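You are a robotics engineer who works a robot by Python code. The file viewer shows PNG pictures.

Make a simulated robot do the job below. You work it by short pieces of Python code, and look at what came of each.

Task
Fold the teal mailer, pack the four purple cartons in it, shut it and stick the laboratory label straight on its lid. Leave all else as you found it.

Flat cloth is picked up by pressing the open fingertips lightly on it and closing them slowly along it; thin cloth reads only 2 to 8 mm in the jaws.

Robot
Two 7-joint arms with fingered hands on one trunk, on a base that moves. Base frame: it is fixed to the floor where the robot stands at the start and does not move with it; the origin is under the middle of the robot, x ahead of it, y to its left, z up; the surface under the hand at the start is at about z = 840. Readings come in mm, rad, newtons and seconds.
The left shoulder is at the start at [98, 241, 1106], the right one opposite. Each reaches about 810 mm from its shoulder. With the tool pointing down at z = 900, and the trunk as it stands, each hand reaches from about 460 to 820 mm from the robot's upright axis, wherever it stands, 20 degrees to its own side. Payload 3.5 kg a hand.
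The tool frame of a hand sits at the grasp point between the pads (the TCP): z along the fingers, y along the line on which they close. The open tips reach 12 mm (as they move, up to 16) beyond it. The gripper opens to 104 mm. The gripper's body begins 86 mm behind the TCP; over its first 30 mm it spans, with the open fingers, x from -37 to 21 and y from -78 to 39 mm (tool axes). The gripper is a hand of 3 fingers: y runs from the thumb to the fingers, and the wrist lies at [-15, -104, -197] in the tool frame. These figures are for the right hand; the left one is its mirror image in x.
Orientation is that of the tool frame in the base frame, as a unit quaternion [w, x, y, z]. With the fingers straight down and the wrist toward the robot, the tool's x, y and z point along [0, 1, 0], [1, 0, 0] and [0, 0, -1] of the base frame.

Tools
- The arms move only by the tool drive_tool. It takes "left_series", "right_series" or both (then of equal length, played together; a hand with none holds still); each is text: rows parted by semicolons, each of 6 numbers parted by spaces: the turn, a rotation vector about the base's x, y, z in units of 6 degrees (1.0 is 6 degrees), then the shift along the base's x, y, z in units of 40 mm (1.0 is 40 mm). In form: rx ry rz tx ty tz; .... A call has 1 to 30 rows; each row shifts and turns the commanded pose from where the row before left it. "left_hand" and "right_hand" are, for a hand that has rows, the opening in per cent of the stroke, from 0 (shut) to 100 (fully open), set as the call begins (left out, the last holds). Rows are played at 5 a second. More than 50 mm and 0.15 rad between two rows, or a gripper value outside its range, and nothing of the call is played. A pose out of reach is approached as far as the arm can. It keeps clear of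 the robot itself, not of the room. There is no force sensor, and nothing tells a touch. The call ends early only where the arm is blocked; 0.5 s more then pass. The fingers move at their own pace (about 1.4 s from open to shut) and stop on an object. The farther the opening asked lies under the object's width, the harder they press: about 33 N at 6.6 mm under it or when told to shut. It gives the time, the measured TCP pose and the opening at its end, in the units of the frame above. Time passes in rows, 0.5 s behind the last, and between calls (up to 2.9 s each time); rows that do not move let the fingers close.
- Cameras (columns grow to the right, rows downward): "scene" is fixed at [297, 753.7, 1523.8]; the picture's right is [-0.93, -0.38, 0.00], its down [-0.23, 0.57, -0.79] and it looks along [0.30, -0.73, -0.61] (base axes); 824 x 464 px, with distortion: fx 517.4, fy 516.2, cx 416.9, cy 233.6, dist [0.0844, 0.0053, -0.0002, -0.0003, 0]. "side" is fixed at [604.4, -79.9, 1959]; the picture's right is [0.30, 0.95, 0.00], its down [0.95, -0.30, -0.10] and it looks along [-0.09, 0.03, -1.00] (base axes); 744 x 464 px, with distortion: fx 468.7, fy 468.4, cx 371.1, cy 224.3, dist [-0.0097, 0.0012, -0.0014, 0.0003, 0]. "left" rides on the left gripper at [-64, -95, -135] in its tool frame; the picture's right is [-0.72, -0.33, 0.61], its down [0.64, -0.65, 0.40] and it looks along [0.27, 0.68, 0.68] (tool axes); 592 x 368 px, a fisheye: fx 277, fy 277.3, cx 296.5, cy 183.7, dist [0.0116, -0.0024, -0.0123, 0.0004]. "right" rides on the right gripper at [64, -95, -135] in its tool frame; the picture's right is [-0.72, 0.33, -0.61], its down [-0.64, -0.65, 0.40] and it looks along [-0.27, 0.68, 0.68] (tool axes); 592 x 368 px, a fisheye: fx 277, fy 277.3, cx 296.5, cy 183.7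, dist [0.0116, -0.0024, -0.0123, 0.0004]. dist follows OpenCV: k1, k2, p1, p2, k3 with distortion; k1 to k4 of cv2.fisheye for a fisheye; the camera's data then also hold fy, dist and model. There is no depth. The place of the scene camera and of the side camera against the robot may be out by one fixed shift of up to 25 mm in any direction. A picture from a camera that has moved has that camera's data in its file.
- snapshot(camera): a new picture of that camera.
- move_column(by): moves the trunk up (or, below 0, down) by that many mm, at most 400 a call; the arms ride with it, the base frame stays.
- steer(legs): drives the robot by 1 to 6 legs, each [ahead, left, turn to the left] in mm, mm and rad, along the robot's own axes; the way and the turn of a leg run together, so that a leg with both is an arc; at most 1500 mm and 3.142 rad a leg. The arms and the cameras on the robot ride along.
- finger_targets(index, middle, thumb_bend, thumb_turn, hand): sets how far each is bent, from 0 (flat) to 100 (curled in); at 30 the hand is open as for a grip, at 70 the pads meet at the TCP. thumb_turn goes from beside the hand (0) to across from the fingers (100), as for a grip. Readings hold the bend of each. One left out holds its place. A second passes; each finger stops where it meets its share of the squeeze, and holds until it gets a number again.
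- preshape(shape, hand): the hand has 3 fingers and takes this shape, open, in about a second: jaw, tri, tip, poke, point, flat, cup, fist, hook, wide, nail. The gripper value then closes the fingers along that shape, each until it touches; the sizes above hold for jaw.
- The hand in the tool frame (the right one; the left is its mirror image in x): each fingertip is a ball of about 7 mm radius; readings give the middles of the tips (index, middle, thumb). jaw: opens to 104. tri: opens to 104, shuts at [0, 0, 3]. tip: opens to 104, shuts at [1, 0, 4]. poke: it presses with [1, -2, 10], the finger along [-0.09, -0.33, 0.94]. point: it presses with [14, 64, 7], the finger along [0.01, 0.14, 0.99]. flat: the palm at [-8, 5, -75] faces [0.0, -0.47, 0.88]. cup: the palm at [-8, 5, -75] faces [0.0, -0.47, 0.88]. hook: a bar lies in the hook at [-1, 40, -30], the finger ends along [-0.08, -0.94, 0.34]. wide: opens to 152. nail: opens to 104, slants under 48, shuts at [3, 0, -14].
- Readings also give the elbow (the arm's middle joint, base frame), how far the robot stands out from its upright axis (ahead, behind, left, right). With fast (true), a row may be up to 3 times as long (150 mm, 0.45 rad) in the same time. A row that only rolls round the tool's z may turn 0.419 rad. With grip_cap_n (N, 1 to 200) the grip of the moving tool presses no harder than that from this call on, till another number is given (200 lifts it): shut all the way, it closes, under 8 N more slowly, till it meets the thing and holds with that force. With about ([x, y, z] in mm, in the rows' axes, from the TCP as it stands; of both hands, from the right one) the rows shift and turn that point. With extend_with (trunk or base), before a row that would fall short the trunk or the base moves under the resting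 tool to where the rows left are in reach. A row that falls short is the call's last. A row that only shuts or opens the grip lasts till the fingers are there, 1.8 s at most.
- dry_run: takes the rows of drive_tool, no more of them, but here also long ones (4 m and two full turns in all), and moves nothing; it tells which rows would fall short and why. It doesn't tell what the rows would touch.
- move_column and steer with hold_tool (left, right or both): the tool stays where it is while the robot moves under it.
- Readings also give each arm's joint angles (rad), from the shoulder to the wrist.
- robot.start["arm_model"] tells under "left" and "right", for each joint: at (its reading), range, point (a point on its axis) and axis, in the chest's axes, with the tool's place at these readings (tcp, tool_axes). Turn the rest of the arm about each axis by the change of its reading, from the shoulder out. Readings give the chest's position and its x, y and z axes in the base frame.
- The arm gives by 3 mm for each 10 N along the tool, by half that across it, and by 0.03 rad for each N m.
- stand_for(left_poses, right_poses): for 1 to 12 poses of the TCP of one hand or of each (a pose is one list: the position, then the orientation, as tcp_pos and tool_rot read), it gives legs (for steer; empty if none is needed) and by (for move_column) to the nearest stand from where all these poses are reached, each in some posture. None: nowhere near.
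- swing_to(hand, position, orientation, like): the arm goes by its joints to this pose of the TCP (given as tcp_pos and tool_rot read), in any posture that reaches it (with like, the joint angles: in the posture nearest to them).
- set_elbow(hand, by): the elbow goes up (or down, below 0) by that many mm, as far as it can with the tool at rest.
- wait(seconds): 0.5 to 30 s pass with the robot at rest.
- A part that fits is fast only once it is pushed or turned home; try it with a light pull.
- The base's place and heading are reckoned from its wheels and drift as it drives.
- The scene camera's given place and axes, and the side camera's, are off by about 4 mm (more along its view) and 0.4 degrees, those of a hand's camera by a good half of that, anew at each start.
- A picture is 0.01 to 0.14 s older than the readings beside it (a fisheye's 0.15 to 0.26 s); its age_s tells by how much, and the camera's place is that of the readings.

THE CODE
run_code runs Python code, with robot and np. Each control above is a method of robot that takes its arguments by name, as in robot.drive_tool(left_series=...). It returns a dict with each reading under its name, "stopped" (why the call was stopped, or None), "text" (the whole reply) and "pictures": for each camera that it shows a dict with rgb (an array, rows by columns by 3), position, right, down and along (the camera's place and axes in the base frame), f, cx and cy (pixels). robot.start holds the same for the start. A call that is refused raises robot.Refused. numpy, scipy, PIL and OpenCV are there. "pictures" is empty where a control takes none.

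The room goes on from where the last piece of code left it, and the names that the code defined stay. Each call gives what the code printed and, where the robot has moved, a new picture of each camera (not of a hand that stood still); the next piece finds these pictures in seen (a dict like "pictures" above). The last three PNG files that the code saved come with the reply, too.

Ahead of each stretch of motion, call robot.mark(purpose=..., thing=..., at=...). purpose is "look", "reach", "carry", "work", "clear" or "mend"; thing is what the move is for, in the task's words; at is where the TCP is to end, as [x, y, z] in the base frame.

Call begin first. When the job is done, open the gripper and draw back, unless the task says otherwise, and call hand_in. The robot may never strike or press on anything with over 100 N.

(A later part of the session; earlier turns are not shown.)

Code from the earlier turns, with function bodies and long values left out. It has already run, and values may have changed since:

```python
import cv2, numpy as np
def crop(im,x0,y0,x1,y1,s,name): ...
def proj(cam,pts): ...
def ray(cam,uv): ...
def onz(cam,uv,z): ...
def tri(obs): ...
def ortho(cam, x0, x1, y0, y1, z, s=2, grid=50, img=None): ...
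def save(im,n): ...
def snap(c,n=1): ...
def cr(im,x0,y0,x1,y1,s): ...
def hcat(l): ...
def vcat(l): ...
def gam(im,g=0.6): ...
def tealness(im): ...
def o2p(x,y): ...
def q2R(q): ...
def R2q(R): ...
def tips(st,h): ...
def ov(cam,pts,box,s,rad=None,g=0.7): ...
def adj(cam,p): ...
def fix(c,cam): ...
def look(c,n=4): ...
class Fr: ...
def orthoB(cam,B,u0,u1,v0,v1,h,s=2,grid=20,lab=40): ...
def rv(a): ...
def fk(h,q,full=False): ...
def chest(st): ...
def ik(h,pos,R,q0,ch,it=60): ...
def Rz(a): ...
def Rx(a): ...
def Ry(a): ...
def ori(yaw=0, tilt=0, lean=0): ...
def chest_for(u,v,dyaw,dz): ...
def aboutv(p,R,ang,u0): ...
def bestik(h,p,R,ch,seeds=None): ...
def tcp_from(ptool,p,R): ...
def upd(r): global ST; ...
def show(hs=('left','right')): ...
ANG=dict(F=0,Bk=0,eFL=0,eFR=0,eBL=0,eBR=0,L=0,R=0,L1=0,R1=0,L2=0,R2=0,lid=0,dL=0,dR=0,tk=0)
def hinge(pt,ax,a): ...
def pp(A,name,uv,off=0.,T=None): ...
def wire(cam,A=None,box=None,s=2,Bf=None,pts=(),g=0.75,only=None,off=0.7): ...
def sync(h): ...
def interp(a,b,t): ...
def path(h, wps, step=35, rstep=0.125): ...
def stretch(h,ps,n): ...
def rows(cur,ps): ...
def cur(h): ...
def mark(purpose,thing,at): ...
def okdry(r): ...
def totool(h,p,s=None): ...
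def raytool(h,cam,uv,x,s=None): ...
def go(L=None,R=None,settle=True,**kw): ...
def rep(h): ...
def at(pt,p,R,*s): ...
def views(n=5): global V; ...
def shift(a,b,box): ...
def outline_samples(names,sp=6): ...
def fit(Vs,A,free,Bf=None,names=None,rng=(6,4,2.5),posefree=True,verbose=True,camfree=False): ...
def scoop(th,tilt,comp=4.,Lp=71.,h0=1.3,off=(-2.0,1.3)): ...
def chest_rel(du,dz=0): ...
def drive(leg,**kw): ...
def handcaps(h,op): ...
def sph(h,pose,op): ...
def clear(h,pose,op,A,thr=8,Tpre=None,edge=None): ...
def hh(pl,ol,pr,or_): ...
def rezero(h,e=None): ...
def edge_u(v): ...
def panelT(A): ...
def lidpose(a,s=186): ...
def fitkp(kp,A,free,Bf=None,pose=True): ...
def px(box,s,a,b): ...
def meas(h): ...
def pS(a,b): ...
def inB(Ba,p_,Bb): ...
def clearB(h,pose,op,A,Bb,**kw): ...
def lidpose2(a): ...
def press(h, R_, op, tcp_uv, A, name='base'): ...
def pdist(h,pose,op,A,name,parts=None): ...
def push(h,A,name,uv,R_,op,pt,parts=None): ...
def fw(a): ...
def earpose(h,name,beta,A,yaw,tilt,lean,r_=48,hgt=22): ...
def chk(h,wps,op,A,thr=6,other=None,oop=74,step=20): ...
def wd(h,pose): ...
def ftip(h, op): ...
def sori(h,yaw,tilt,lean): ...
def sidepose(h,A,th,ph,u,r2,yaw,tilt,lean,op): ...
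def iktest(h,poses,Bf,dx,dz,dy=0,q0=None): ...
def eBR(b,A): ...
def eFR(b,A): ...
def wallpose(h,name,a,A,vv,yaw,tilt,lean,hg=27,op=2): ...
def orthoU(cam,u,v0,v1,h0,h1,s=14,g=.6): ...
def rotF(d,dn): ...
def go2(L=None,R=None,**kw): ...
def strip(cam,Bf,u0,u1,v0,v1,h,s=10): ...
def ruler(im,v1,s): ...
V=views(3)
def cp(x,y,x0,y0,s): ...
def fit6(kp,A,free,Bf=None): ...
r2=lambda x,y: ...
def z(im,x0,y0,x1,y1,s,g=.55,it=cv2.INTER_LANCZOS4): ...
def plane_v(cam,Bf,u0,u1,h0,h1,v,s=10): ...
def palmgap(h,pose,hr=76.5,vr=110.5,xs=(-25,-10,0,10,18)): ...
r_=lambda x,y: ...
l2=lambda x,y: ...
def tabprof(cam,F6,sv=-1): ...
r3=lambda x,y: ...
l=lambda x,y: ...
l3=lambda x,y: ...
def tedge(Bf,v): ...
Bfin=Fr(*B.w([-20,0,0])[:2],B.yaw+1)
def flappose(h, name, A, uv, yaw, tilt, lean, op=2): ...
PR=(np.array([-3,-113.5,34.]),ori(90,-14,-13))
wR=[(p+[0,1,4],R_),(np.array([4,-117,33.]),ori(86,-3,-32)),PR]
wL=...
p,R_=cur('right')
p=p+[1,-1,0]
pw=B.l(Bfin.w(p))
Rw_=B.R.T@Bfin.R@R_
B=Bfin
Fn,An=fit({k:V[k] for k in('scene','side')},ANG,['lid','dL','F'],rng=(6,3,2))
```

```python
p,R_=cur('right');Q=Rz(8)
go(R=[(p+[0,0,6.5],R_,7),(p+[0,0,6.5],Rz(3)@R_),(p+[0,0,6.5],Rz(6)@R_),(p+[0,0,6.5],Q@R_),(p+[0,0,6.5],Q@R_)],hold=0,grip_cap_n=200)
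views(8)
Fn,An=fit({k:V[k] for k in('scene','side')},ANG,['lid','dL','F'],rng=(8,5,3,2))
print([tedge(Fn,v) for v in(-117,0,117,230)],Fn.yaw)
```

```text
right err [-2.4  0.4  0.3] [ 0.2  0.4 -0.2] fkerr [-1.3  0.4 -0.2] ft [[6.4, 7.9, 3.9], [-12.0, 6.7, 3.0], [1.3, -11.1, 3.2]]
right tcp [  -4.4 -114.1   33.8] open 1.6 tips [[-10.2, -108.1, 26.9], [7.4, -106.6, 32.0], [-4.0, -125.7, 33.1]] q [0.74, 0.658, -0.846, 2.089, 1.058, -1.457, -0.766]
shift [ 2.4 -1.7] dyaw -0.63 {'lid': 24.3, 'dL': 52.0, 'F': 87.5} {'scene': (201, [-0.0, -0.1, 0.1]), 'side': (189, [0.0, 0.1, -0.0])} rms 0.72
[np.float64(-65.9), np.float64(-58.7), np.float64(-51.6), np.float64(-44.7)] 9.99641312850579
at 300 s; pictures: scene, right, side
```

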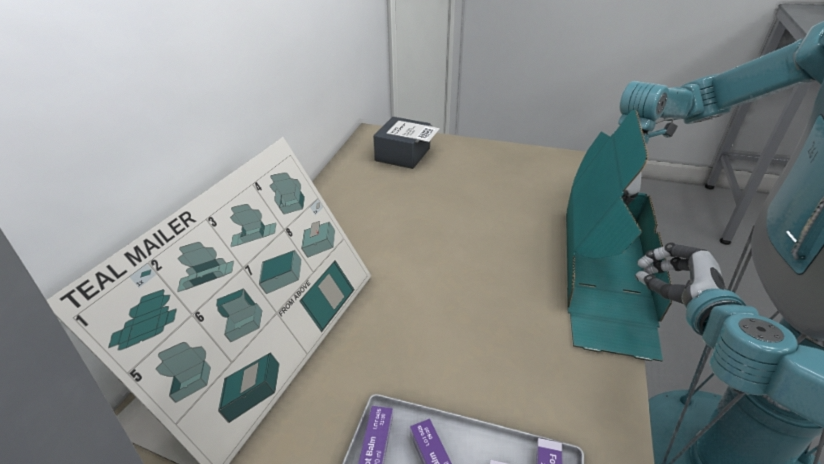

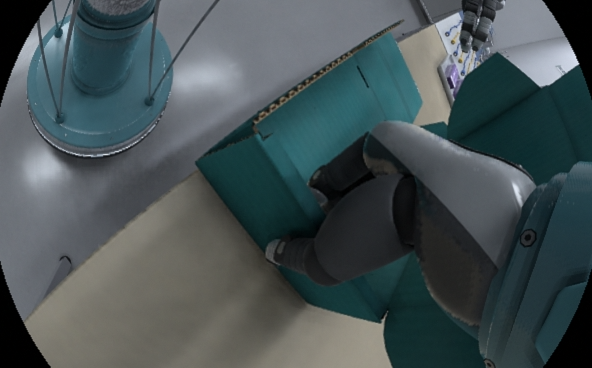

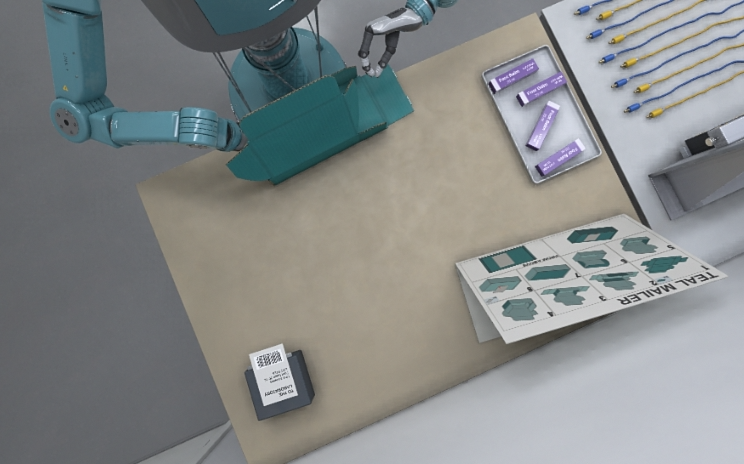

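```python
B=Fr(Fn.o[0]-.5,Fn.o[1]-2,Fn.yaw);EDGE=-48;ANG.update(lid=24.3,F=86.5)
RL=ori(-80,40,50);wps=[]
for lid,dl in [(24,52),(18,38),(11,22),(3,6),(-6,-10),(-12,-20)]:
    A={**ANG,'lid':lid,'dL':dl};pose,c=flappose('left','dL',A,(196,146),-82,42,50)
    print(lid,dl,pose[0].round(),c,{k:v for k,v in clear('left',pose,2,A,10).items() if k!='dL'},wd('left',pose));wps.append(pose)
pre=(wps[0][0]+[-22,-4,0],wps[0][1])
print(cur('left')[0]);chk('left',[pre],2,ANG,8)
WD=[pre]+[(w[0],w[1],14) for w in wps]
go(L=WD,dry=True)
```

```text
24 52 [ 10. 114. 104.] ('t', [201.0, 173.0], 17.4) {} 323
18 38 [ 22. 131. 113.] ('t', [195.0, 165.0], 8.6) {} 330
11 22 [ 38. 142. 120.] ('t', [190.0, 155.0], 5.4) {} 340
3 6 [ 57. 149. 124.] ('t', [190.0, 156.0], 3.6) {} 355
-6 -10 [ 78. 152. 124.] ('t', [191.0, 157.0], 1.5) {} 373
-12 -20 [ 92. 151. 121.] ('m', [206.0, 143.0], 0.3) {} 386
[-22.27662593 198.72665139 125.        ]
chk 5 {'dL': (('m', 7.6, 'in'), [-16.0, 146.0, 112.0])}
dry 14 rows: every row is in reach
left fingertips at the last pose, as now bent (base frame): [[324.0, 8.0, 958.0], [334.0, 11.0, 971.0], [331.0, 24.0, 956.0]]
at 300 s; pictures: scene, side
```

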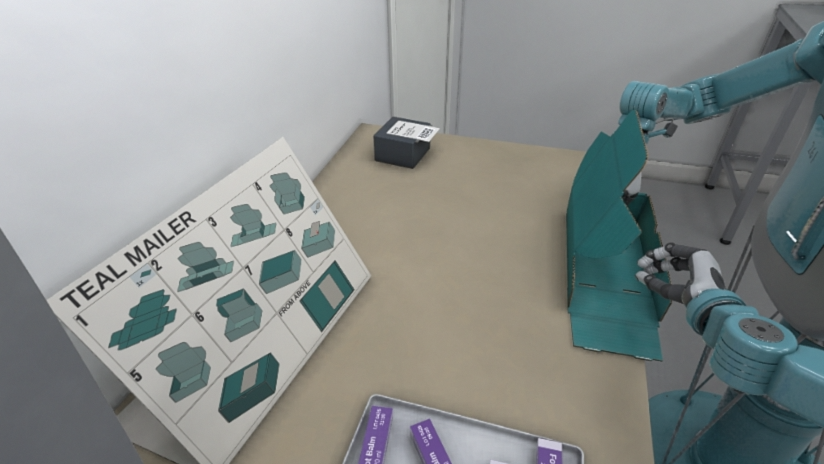

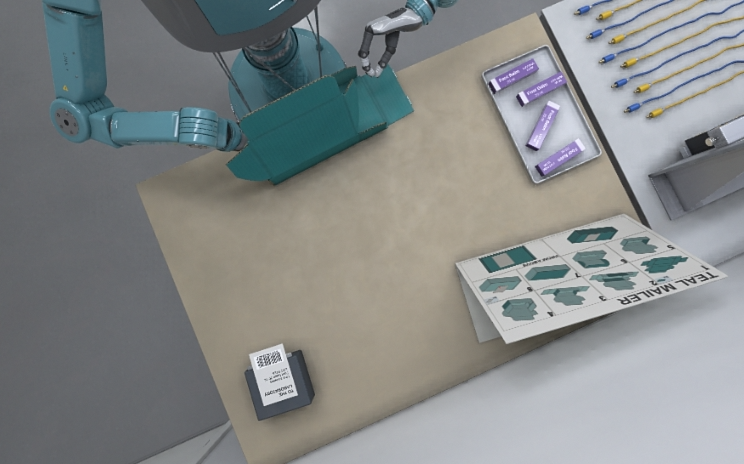

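```python
p,R_=cur('right')
mark('mend','teal mailer: left dust flap and lid back',WD[-1][0])
go(L=[(np.array([-27,150,113.]),pre[1])]+WD,R=[(p+[0,0,-10],R_,4)],pad='hold',hold=2)
views(8)
A={**ANG,'lid':-8,'dL':-10}
Fn,An=fit({k:V[k] for k in('scene','side')},A,['lid','dL','Bk'],rng=(10,6,3,2))
save(hcat([wire(V['scene'],An,box=(480,70,700,380),s=2.8,Bf=Fn),wire(V['side'],An,box=(200,50,460,230),s=3.5,Bf=Fn)]),'b.png')
```

```text
left err [0.9 2.3 2.9] [ 0.3 -0.1 -0.3] fkerr [-0.2  1.4  0.8] ft [[-6.4, 8.2, 3.9], [11.2, 8.7, 4.4], [-0.2, -9.4, 2.4]]
left tcp [ 92.9 153.6 124.3] open 3.2 tips [[88.1, 144.2, 121.0], [99.4, 144.9, 134.5], [98.2, 159.8, 119.0]] q [0.405, 0.892, -0.51, 1.883, 2.192, -0.693, -2.187]
right err [-0.5  2.1  8.2] [ 0.4 -0.2 -0.2] fkerr [-1.1  1.9  8.9] ft [[5.1, 6.5, 4.1], [-8.4, 5.6, 1.5], [2.7, -11.9, 3.5]]
right tcp [  -2.8 -108.8   31.7] open 2.8 tips [[-7.2, -104.1, 25.2], [5.2, -102.5, 30.9], [-3.4, -121.5, 30.5]] q [0.733, 0.658, -0.848, 2.086, 1.047, -1.443, -0.771]
shift [0.2 1.5] dyaw -0.21 {'lid': 7.0, 'dL': -20.0, 'Bk': 78.0} {'scene': (136, [-1.3, -0.2, 0.0]), 'side': (190, [1.3, 0.2, -0.0])} rms 1.41
at 304 s; pictures: scene, left, side, b.png
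```

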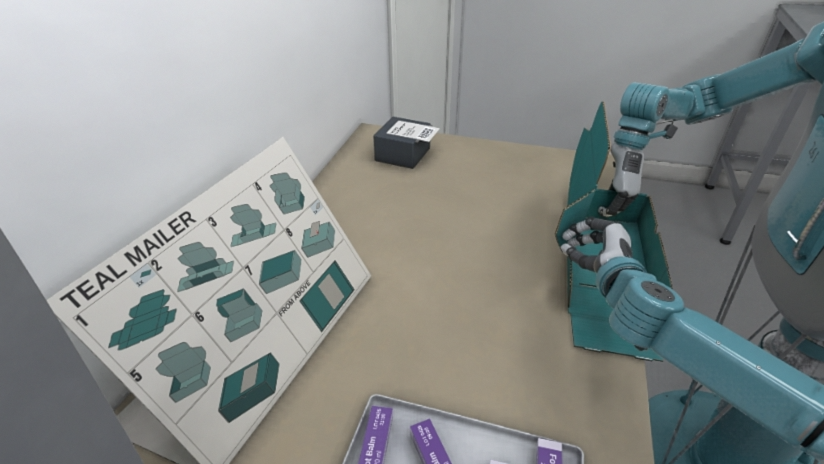

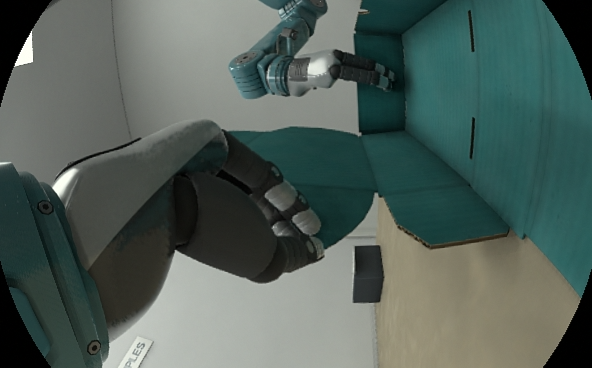

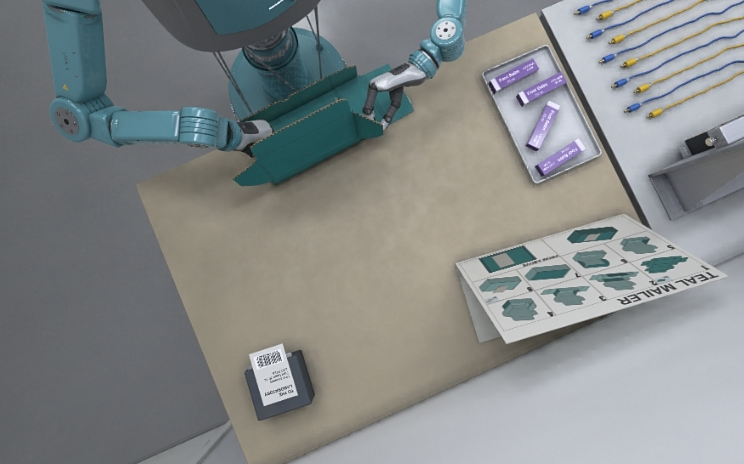

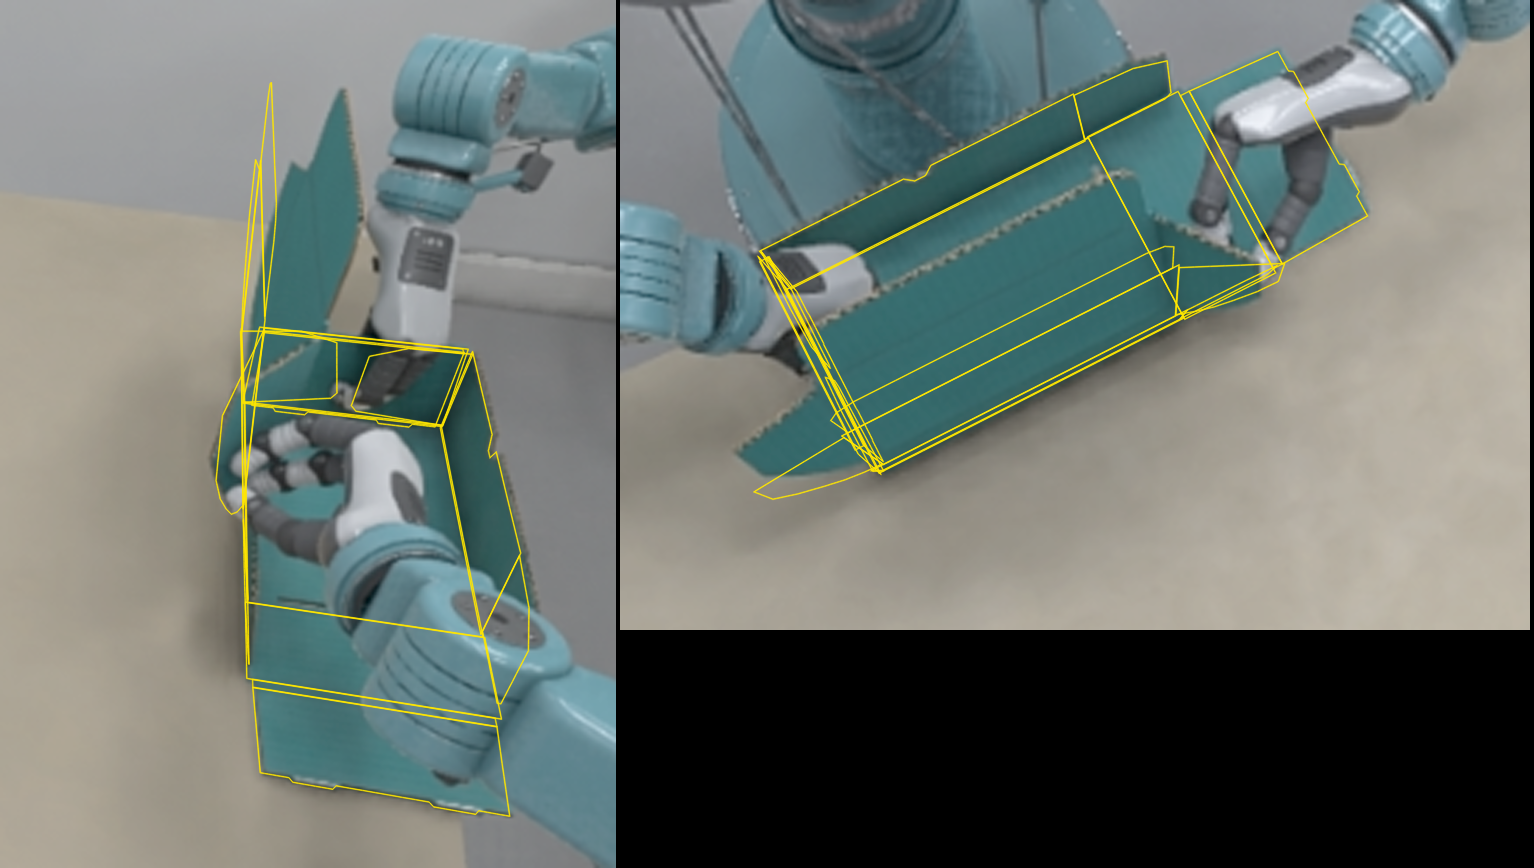

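```python
A={**ANG,'lid':12,'dL':-42,'Bk':85}
Fn,An=fit({k:V[k] for k in('scene','side','left')},A,['lid','dL','Bk','F','tk','dR'],rng=(6,4,3,2))
save(hcat([wire(V['scene'],An,box=(480,70,700,380),s=2.5,Bf=Fn),wire(V['side'],An,box=(200,50,460,230),s=3.,Bf=Fn)]),'b.png')
save(hcat([wire(V['left'],An,box=(200,0,592,368),s=2.2,Bf=Fn),wire(V['right'],An,s=1.7,Bf=Fn)]),'a.png')
```

```text
shift [1.3 1.3] dyaw 0.35 {'lid': 10.0, 'dL': -45.1, 'Bk': 85.2, 'F': 86.5, 'tk': -0.3, 'dR': -0.9} {'scene': (168, [-0.1, -0.1, 0.1]), 'side': (172, [0.0, 0.3, -0.0]), 'left': (28, [3.6, -2.4, -0.4])} rms 0.76
at 304 s; pictures: b.png, a.png
```

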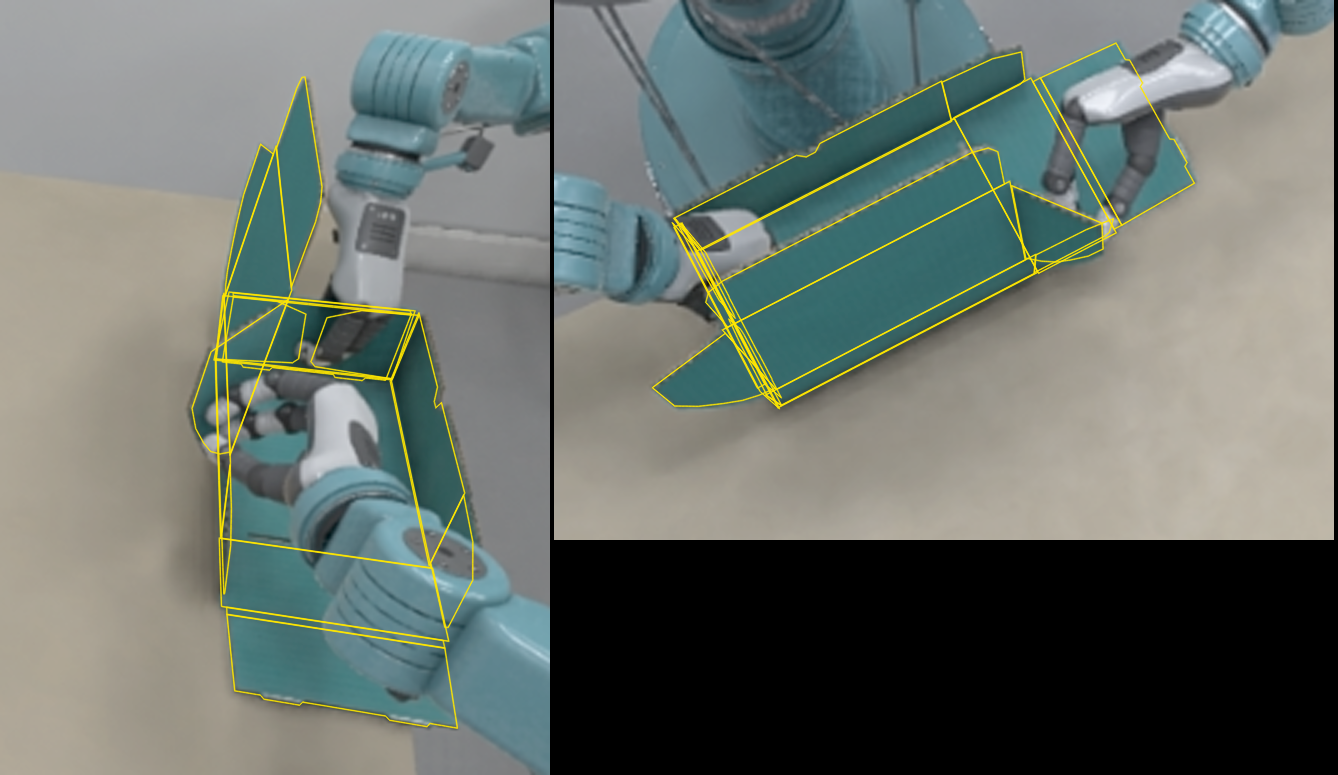

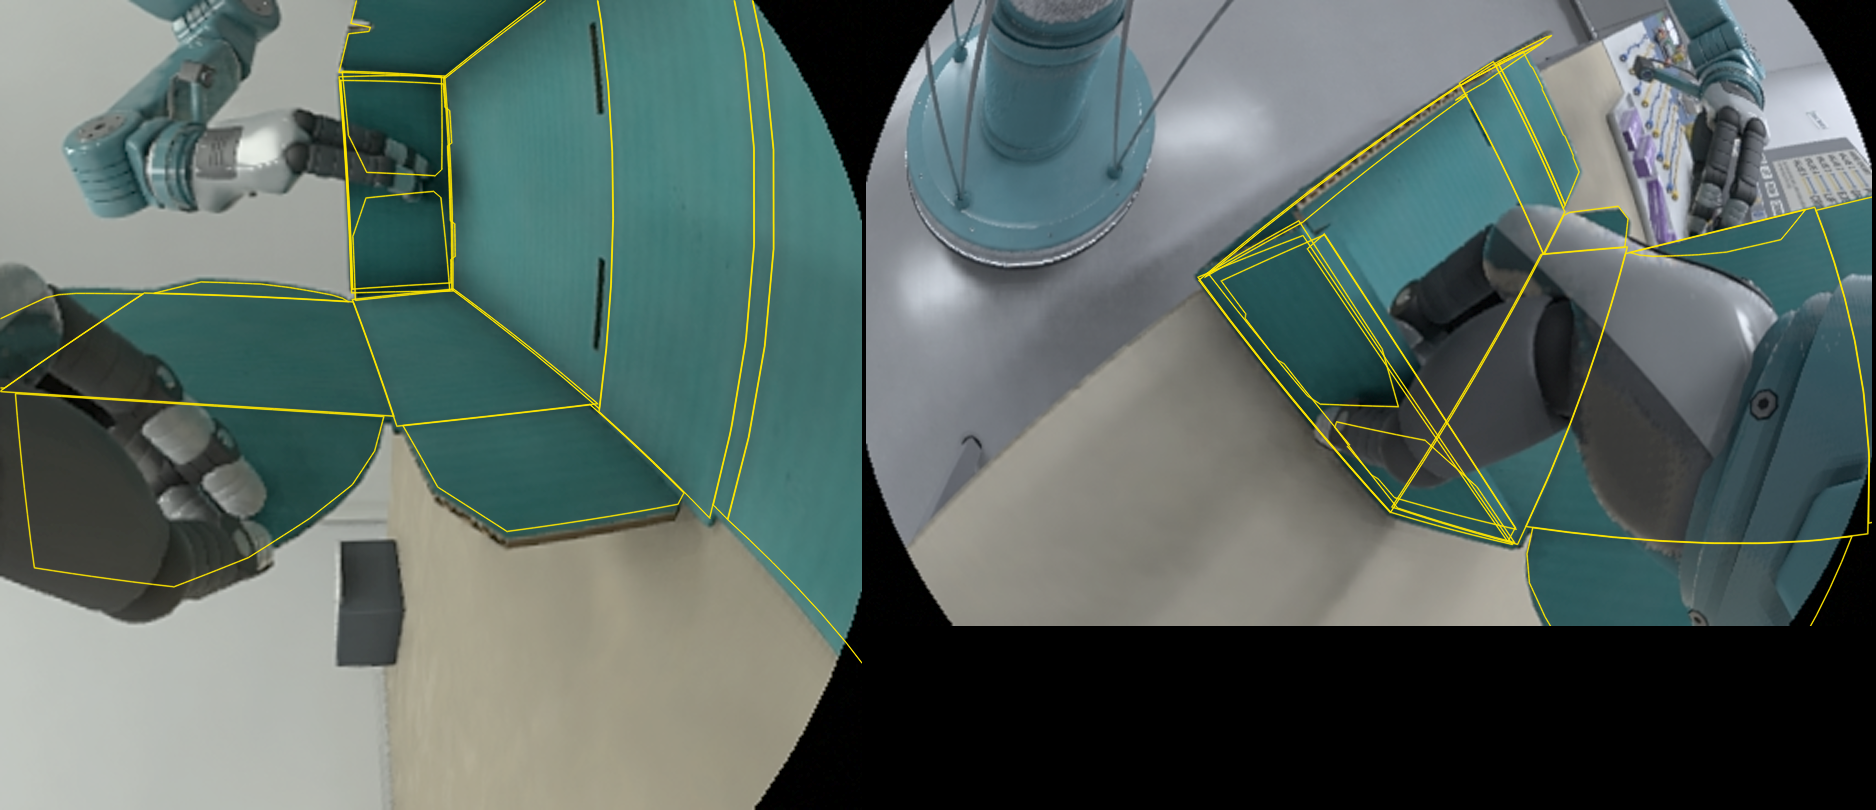

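```python
ANG.update(lid=10,dL=-45,Bk=85.2,F=86.5)
wps=[]
for lid in (12,2,-8,-18):
    A={**ANG,'lid':lid,'dL':-20};pose,c=flappose('left','lid',A,(228,78),-78,38,52)
    print(lid,pose[0].round(),c,{k:v for k,v in clear('left',pose,2,A,8).items() if k!='lid'},wd('left',pose),hh(pose,2,cur('right'),4));wps.append(pose)
p,R_=cur('left')
W=[(np.array([66,128,135.]),R_),(wps[0][0]+[-5,14,0],wps[0][1])]+[(w[0],w[1],16) for w in wps[1:]]
go(L=W,dry=True)
mark('mend','teal mailer: lid back',W[-1][0])
go(L=W,hold=12)
views(6)
A={**ANG,'lid':-18,'dL':-15}
Fn,An=fit({k:V[k] for k in('scene','side')},A,['lid','dL','Bk'],rng=(8,5,3,2))
save(hcat([wire(V['scene'],An,box=(480,70,700,380),s=2.5,Bf=Fn),wire(V['side'],An,box=(200,50,460,230),s=3.,Bf=Fn)]),'b.png')
```

```text
12 [ 53.  82. 154.] ('m', [237.0, 75.0], 3.1) {} 305 ('i', 'palm', 127.1)
2 [ 69.  82. 157.] ('t', [223.0, 89.0], 1.6) {'dL': ('t', 7.8, 'in')} 318 ('i', 'palm', 133.2)
-8 [ 83.  82. 157.] ('t', [223.0, 89.0], 2.5) {} 330 ('i', 'palm', 137.3)
-18 [ 97.  82. 155.] ('t', [224.0, 89.0], 3.3) {} 344 ('i', 'palm', 141.1)
dry 8 rows: every row is in reach
left fingertips at the last pose, as now bent (base frame): [[341.0, -59.0, 991.0], [351.0, -56.0, 1005.0], [347.0, -42.0, 990.0]]
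left err [1.3 0.8 0.3] [0.1 0.1 0.1] fkerr [1.2 1.2 0.2] ft [[-6.4, 8.2, 3.9], [11.1, 7.7, 2.9], [-0.2, -9.1, 3.8]]
left tcp [ 98.   83.1 154.9] open 4.6 tips [[94.5, 73.3, 151.1], [104.4, 76.4, 165.1], [103.5, 89.2, 149.4]] q [0.735, 0.911, -0.922, 2.08, 1.496, -0.295, -1.405]
shift [-0.3  0.3] dyaw -0.97 {'lid': -13.6, 'dL': -4.2, 'Bk': 81.7} {'scene': (110, [-0.1, -0.0, -0.0]), 'side': (126, [0.1, 0.0, 0.0])} rms 1.08
at 309 s; pictures: scene, left, side, b.png
```

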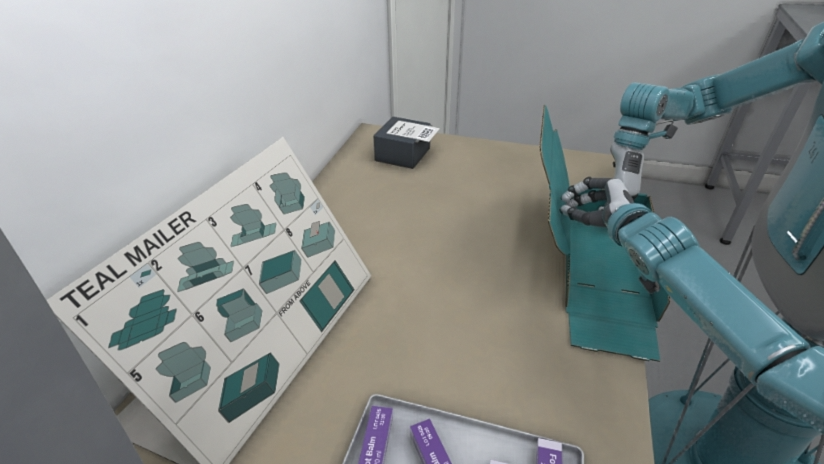

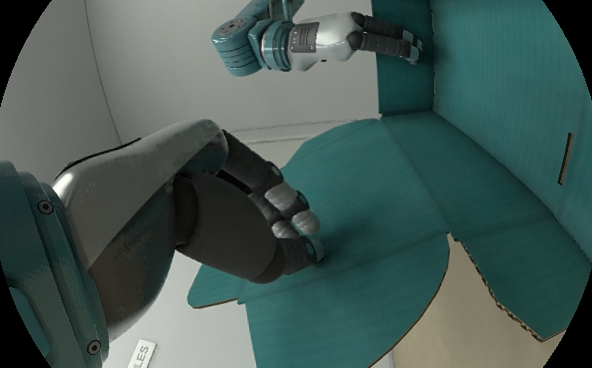

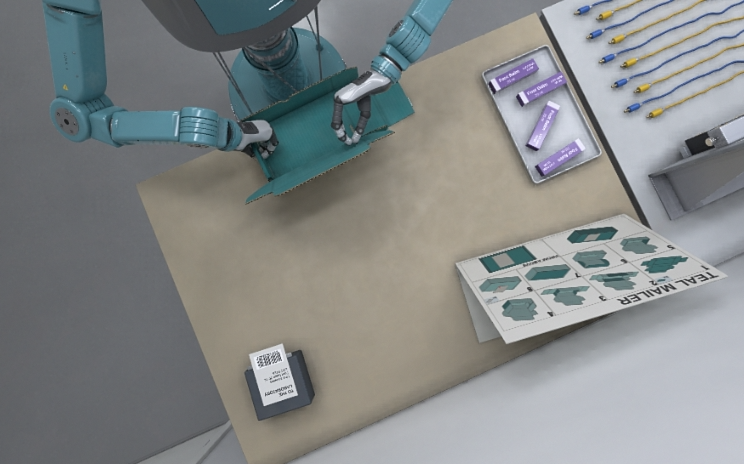

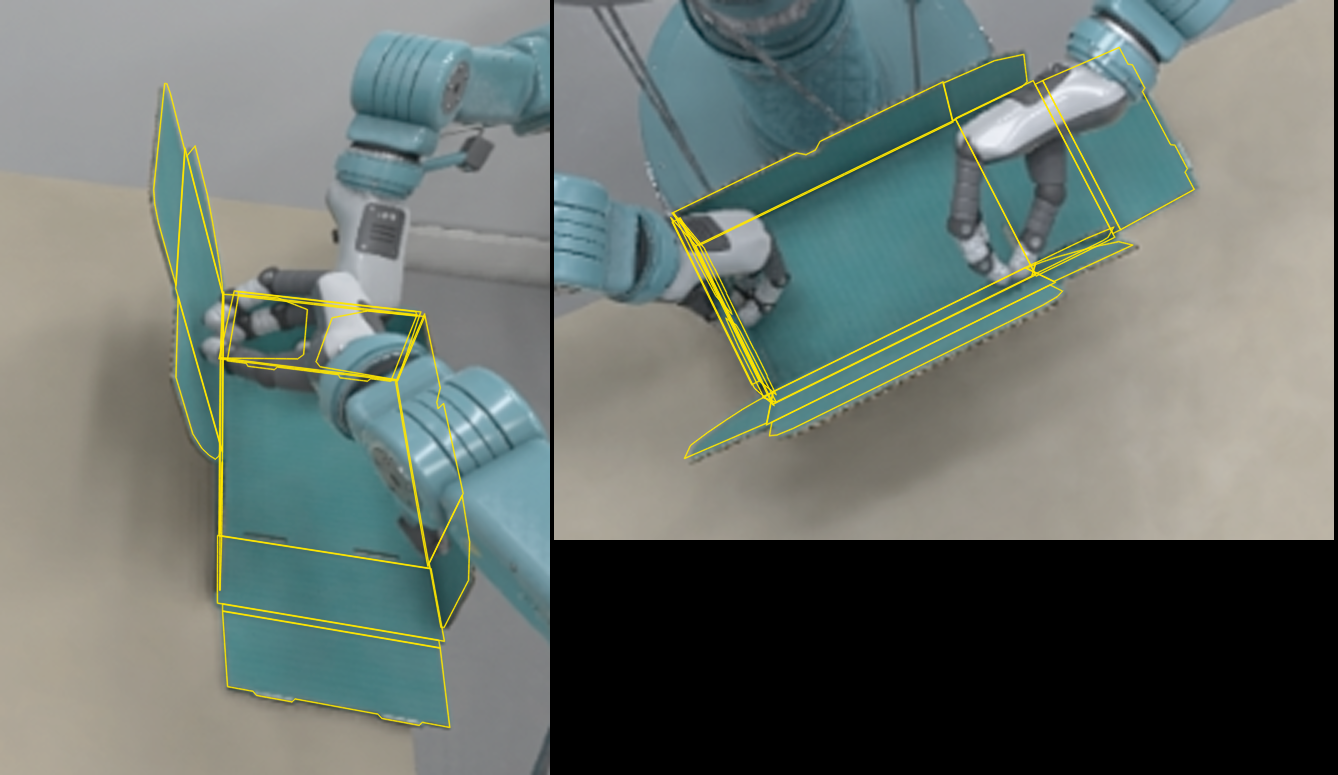

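```python
Fn,An=fit({k:V[k] for k in('scene','side','left')},{**An,'Bk':85,'lid':-17},['lid','dL','Bk','F'],rng=(4,3,2))
save(hcat([z(V['right']['rgb'],240,110,290,160,12,.7),z(V['right']['rgb'],355,290,405,340,12,.55),z(V['left']['rgb'],365,80,445,150,9,.55)]),'c.png')
B=Fr(Fn.o[0]-.5,Fn.o[1]-2,Fn.yaw);ANG.update(lid=-14,dL=-4,Bk=84.5);print([tedge(Fn,v) for v in(-117,0,117,230)])
def eBL(b,A): return earpose('left','eBL',b,A,-np.interp(b,[0,60,100,140],[89,89,82,68]),46,-np.interp(b,[0,70,110,140],[0,2,-5,-12]),50)
def eFL(b,A): return earpose('left','eFL',b,A,-np.interp(b,[0,60,100,140],[75,82,90,98]),46,-np.interp(b,[0,70,110,140],[-10,-6,6,14]),np.interp(b,[0,80,140],[50,44,48]))
for f,nm,A in((eBL,'eBL',{**ANG,'lid':0}),(eFL,'eFL',{**ANG,'lid':0,'eBL':82})):
    for b in(0,30,60,90,115,140):
        pose,c,A_=f(b,A);print(nm,b,pose[0].round(),c,{k:v for k,v in clear('left',pose,2,A_,7).items() if k!=nm},wd('left',pose))
```

```text
shift [ 0.5 -0.2] dyaw -0.74 {'lid': -14.5, 'dL': -5.6, 'Bk': 82.5, 'F': 89.0} {'scene': (116, [-0.1, 0.0, -0.0]), 'side': (126, [0.1, 0.0, 0.0]), 'left': (30, [-0.2, -0.2, -0.8])} rms 1.0
[np.float64(-64.1), np.float64(-58.5), np.float64(-52.9), np.float64(-47.4)]
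eBL 0 [ 96. 169.  23.] ('i', 62, 55) {'table': ('t', 5.8)} 525
eBL 30 [ 65. 173.  23.] ('i', 42, 53) {'L': ('t', 3.5, 'in'), 'L1': ('t', 6.7, 'in'), 'table': ('t', 5.8)} 502
eBL 60 [ 37. 159.  23.] ('i', 39, 58) {'L': ('t', 3.6, 'in'), 'table': ('t', 5.9)} 478
eBL 90 [ 22. 137.  23.] ('m', 41, 42) {'L': ('t', 3.5, 'in'), 'table': ('t', 5.8)} 443
eBL 115 [ 18. 115.  22.] ('m', 41, 47) {'base': ('t', 3.5, 'in'), 'L': ('t', 3.3, 'in'), 'table': ('t', 5.6)} 413
eBL 140 [25. 91. 22.] ('m', 43, 51) {'base': ('t', 3.3, 'in'), 'table': ('t', 5.6)} 389
eFL 0 [-96. 169.  22.] ('m', 47, 42) {} 346
eFL 30 [-72. 171.  22.] ('m', 45, 46) {'L': ('t', 3.3, 'in')} 369
eFL 60 [-48. 160.  22.] ('m', 43, 50) {'L': ('t', 3.3, 'in'), 'table': ('t', 5.6)} 391
eFL 90 [-31. 138.  23.] ('m', 41, 56) {'L': ('t', 3.5, 'in'), 'table': ('t', 5.8)} 418
eFL 115 [-27. 113.  23.] ('i', 22, 41) {'base': ('t', 3.8, 'in'), 'L': ('t', 3.8, 'in'), 'table': ('t', 6.1)} 438
eFL 140 [-32.  93.  23.] ('i', 23, 45) {'base': ('t', 4.2, 'in'), 'table': ('t', 6.5)} 453
at 309 s; pictures: c.png
```

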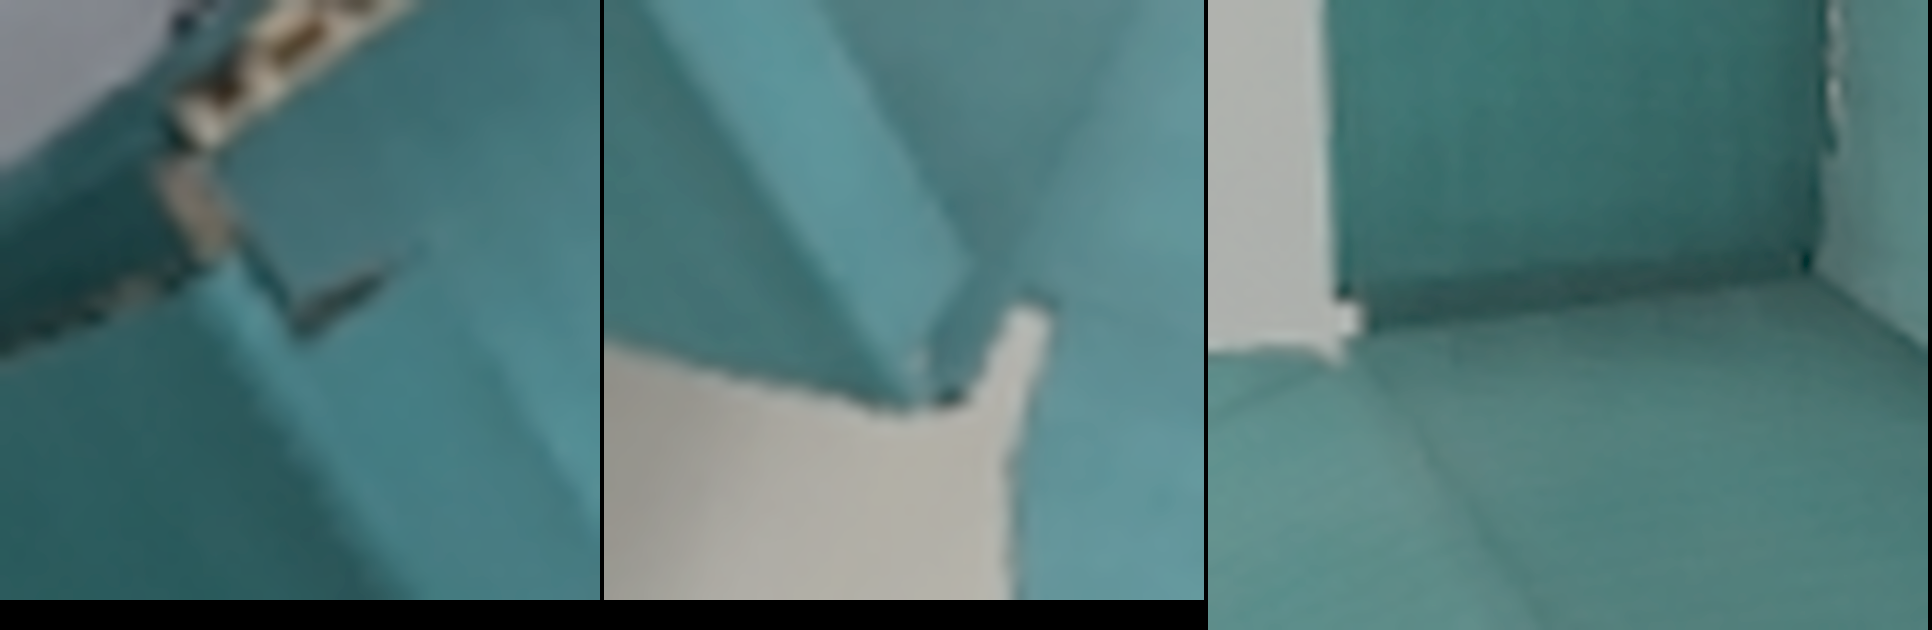

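```python
A={**ANG,'lid':0};p,R_=cur('left')
e0=eBL(0,A)[0];pre=(e0[0]+[12,0,1],e0[1])
W=[(np.array([50,120,150.]),ori(-82,40,42)),(np.array([42,185,125.]),ori(-86,44,25)),(np.array([70,222,85.]),ori(-89,46,8)),(np.array([108,205,45.]),ori(-89,46,0)),pre]
for lid in(-14,0,14): chk('left',W[:],2,{**ANG,'lid':lid},8)
print([wd('left',w) for w in W]);go(L=W+[eBL(b,A)[0] for b in(0,30,60,90,115,140)],dry=True)
```

```text
chk 17 {'table': (('t', 6.8), [108.0, 169.0, 24.0])}
chk 17 {'lid': (('t', -7.4, 'in'), [81.0, 97.0, 153.0]), 'dL': (('t', -6.7, 'in'), [81.0, 97.0, 153.0]), 'table': (('t', 6.8), [108.0, 169.0, 24.0])}
chk 17 {'lid': (('m', -8.3, 'out'), [81.0, 97.0, 153.0]), 'tk': (('m', 5.2, 'in'), [81.0, 97.0, 153.0]), 'dL': (('t', -9.5, 'out'), [65.0, 109.0, 152.0]), 'table': (('t', 6.8), [108.0, 169.0, 24.0])}
[334, 394, 479, 532, 535]
dry 20 rows: every row is in reach
left fingertips at the last pose, as now bent (base frame): [[271.0, -65.0, 864.0], [284.0, -56.0, 869.0], [271.0, -49.0, 854.0]]
at 309 s; pictures: scene, side
```

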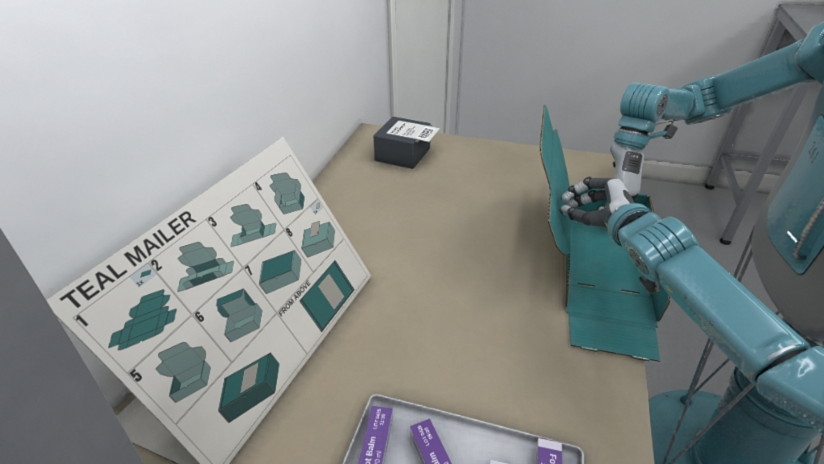

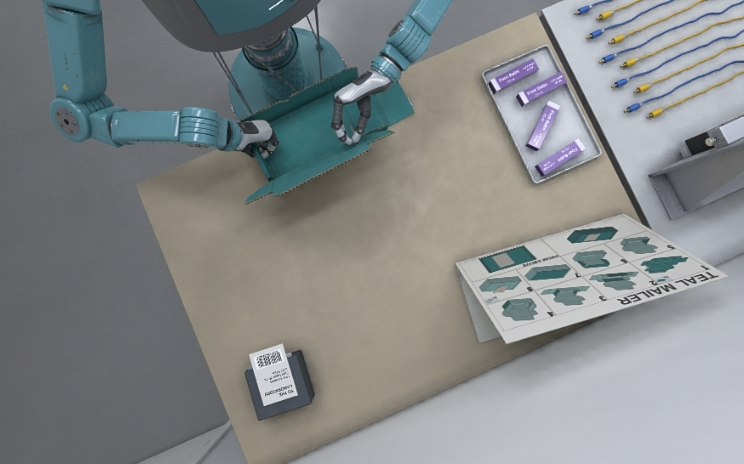

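```python
mark('reach','teal mailer: left rear ear',pre[0])
go(L=W[:1],hold=0)
views(4)
best=None
for l0 in(-14,0,12):
    Fn,An=fit({k:V[k] for k in('scene','side')},{**ANG,'lid':l0},['lid','dL'],rng=(8,5,3,2))
save(hcat([wire(V['scene'],An,box=(480,70,700,380),s=2.5,Bf=Fn),wire(V['side'],An,box=(200,50,460,230),s=3.,Bf=Fn)]),'b.png')
```

```text
left err [ 4.   0.  -1.5] [ 0.2 -0.1 -0.2] fkerr [ 2.9 -0.2 -1.9] ft [[-6.4, 8.2, 3.9], [11.1, 7.7, 2.9], [-0.2, -9.1, 3.8]]
left tcp [ 54.  120.  148.5] open 4.6 tips [[49.0, 110.5, 145.9], [61.4, 113.2, 157.9], [59.1, 125.3, 141.9]] q [0.553, 1.019, -0.73, 2.107, 2.058, -0.468, -1.801]
shift [0.9 3.3] dyaw -0.52 {'lid': -12.4, 'dL': 2.5} {'scene': (144, [-2.4, -0.1, 0.2]), 'side': (253, [2.4, 0.1, -0.0])} rms 1.45
shift [1.7 3.8] dyaw -0.06 {'lid': -3.2, 'dL': -4.9} {'scene': (233, [-1.5, -0.4, 0.4]), 'side': (186, [1.5, 0.4, -0.0])} rms 1.14
shift [1.6 3.7] dyaw -0.1 {'lid': -3.2, 'dL': -16.7} {'scene': (217, [-1.6, -0.3, 0.3]), 'side': (201, [1.6, 0.3, -0.0])} rms 1.17
at 310 s; pictures: scene, left, side, b.png
```

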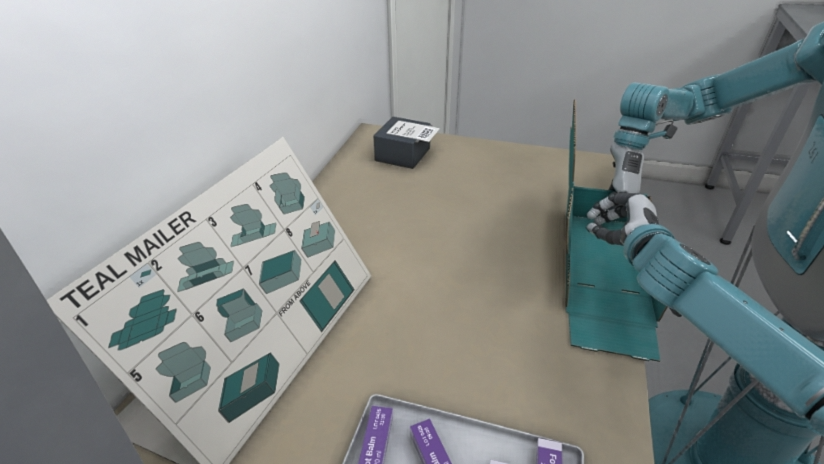

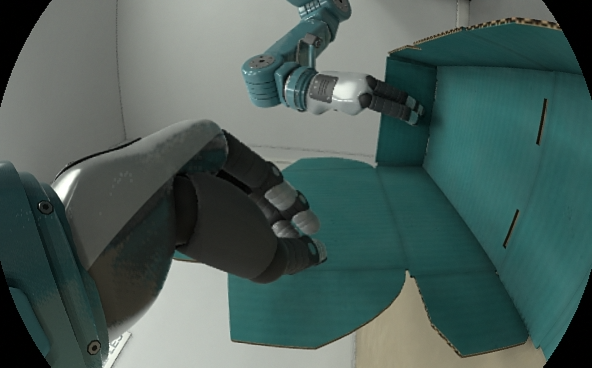

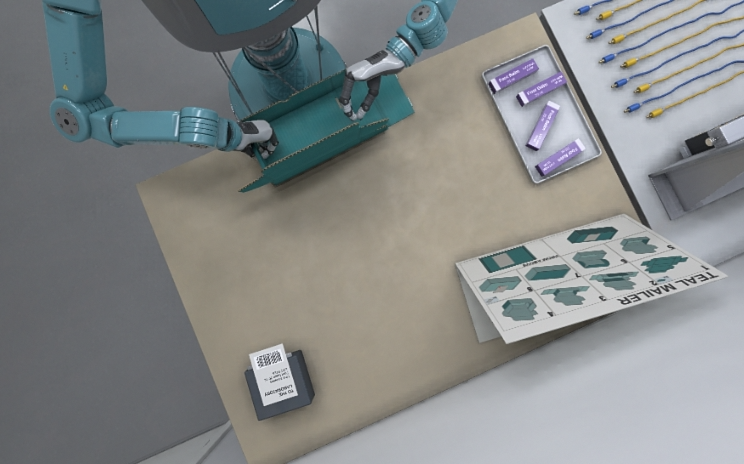

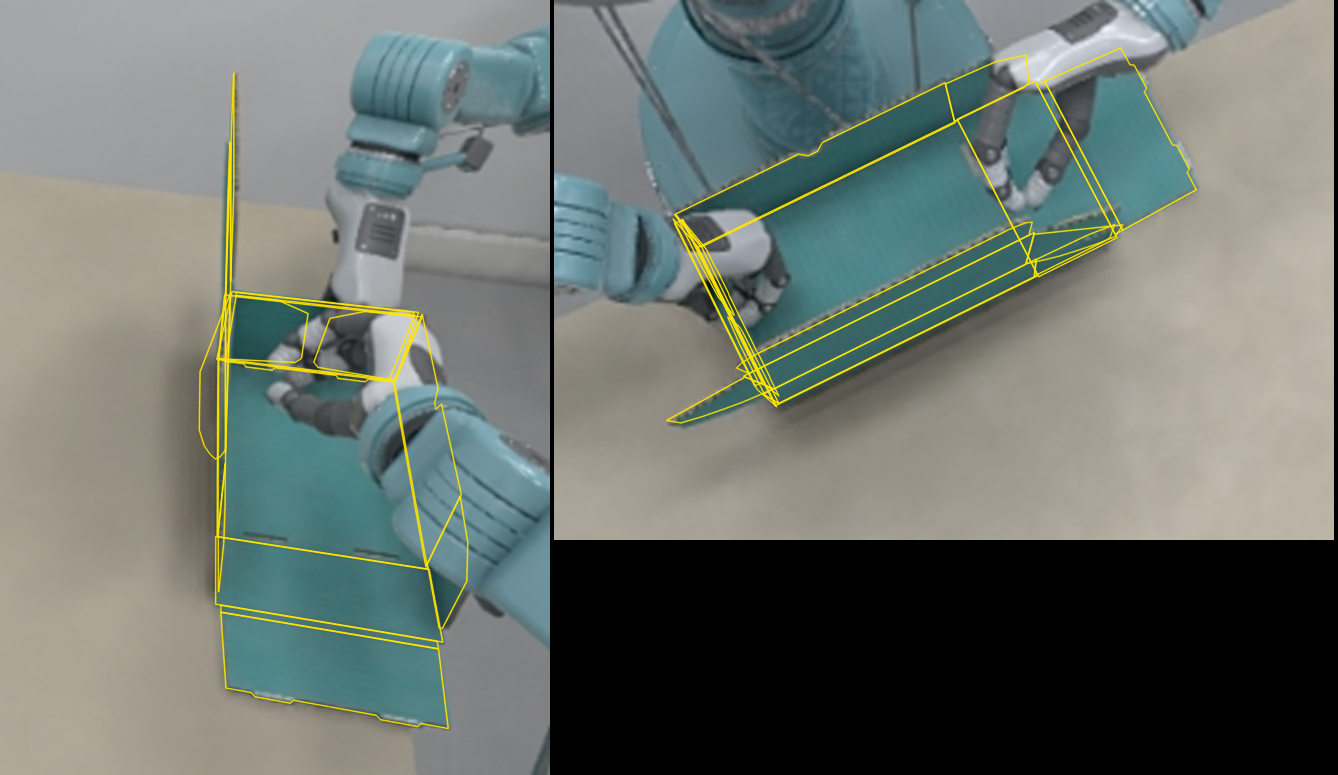

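```python
B=Fr(*B.w([0.6,1.2,0])[:2],B.yaw);ANG.update(lid=-2,dL=-3,Bk=85)
A=dict(ANG);e0=eBL(0,A)[0];pre=(e0[0]+[12,0,1],e0[1])
W=[(np.array([48,185,122.]),ori(-86,44,25)),(np.array([72,220,85.]),ori(-89,46,8)),(np.array([108,203,45.]),ori(-89,46,0)),pre]
chk('left',W,2,A,8)
go(L=W,hold=0,quiet=True)
SW=[(*eBL(b,A)[0],14) for b in(0,20,40,60,80,100,120,139)]
mark('work','teal mailer: left rear ear',SW[-1][0])
go(L=SW,hold=3)
views(4)
A['eBL']=137
save(hcat([wire(V['scene'],A,box=(520,170,700,380),s=3.5),wire(V['side'],A,box=(280,50,460,200),s=4.5)]),'b.png');rep('right')
```

```text
chk 12 {'table': (('t', 6.8), [108.0, 169.0, 24.0])}
left err [ 2.2 -0.1 -0.9] [-0.2  0.1 -0.2] fkerr [ 2.5 -0.1 -0.7] ft [[-6.4, 8.2, 3.9], [10.5, 9.0, 4.0], [0.2, -9.1, 3.2]]
left tcp [26.1 92.4 21.3] open 1.7 tips [[22.8, 81.9, 23.2], [38.3, 87.4, 27.1], [26.5, 96.8, 12.7]] q [0.274, 0.787, -0.735, 1.864, 2.279, -0.394, -1.859]
right err [-0.5  2.3  7.9] [ 0.5 -0.2 -0.1] fkerr [-0.6  1.9  8.1] ft [[5.1, 6.5, 4.1], [-8.6, 5.0, 1.4], [2.7, -11.9, 3.5]]
right tcp [  -1.6 -107.8   31.4] open 2.8 tips [[-6.1, -103.1, 24.9], [6.5, -101.9, 30.9], [-2.1, -120.4, 30.2]] q [0.733, 0.658, -0.848, 2.087, 1.047, -1.443, -0.771]
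at 316 s; pictures: scene, left, side, b.png
```

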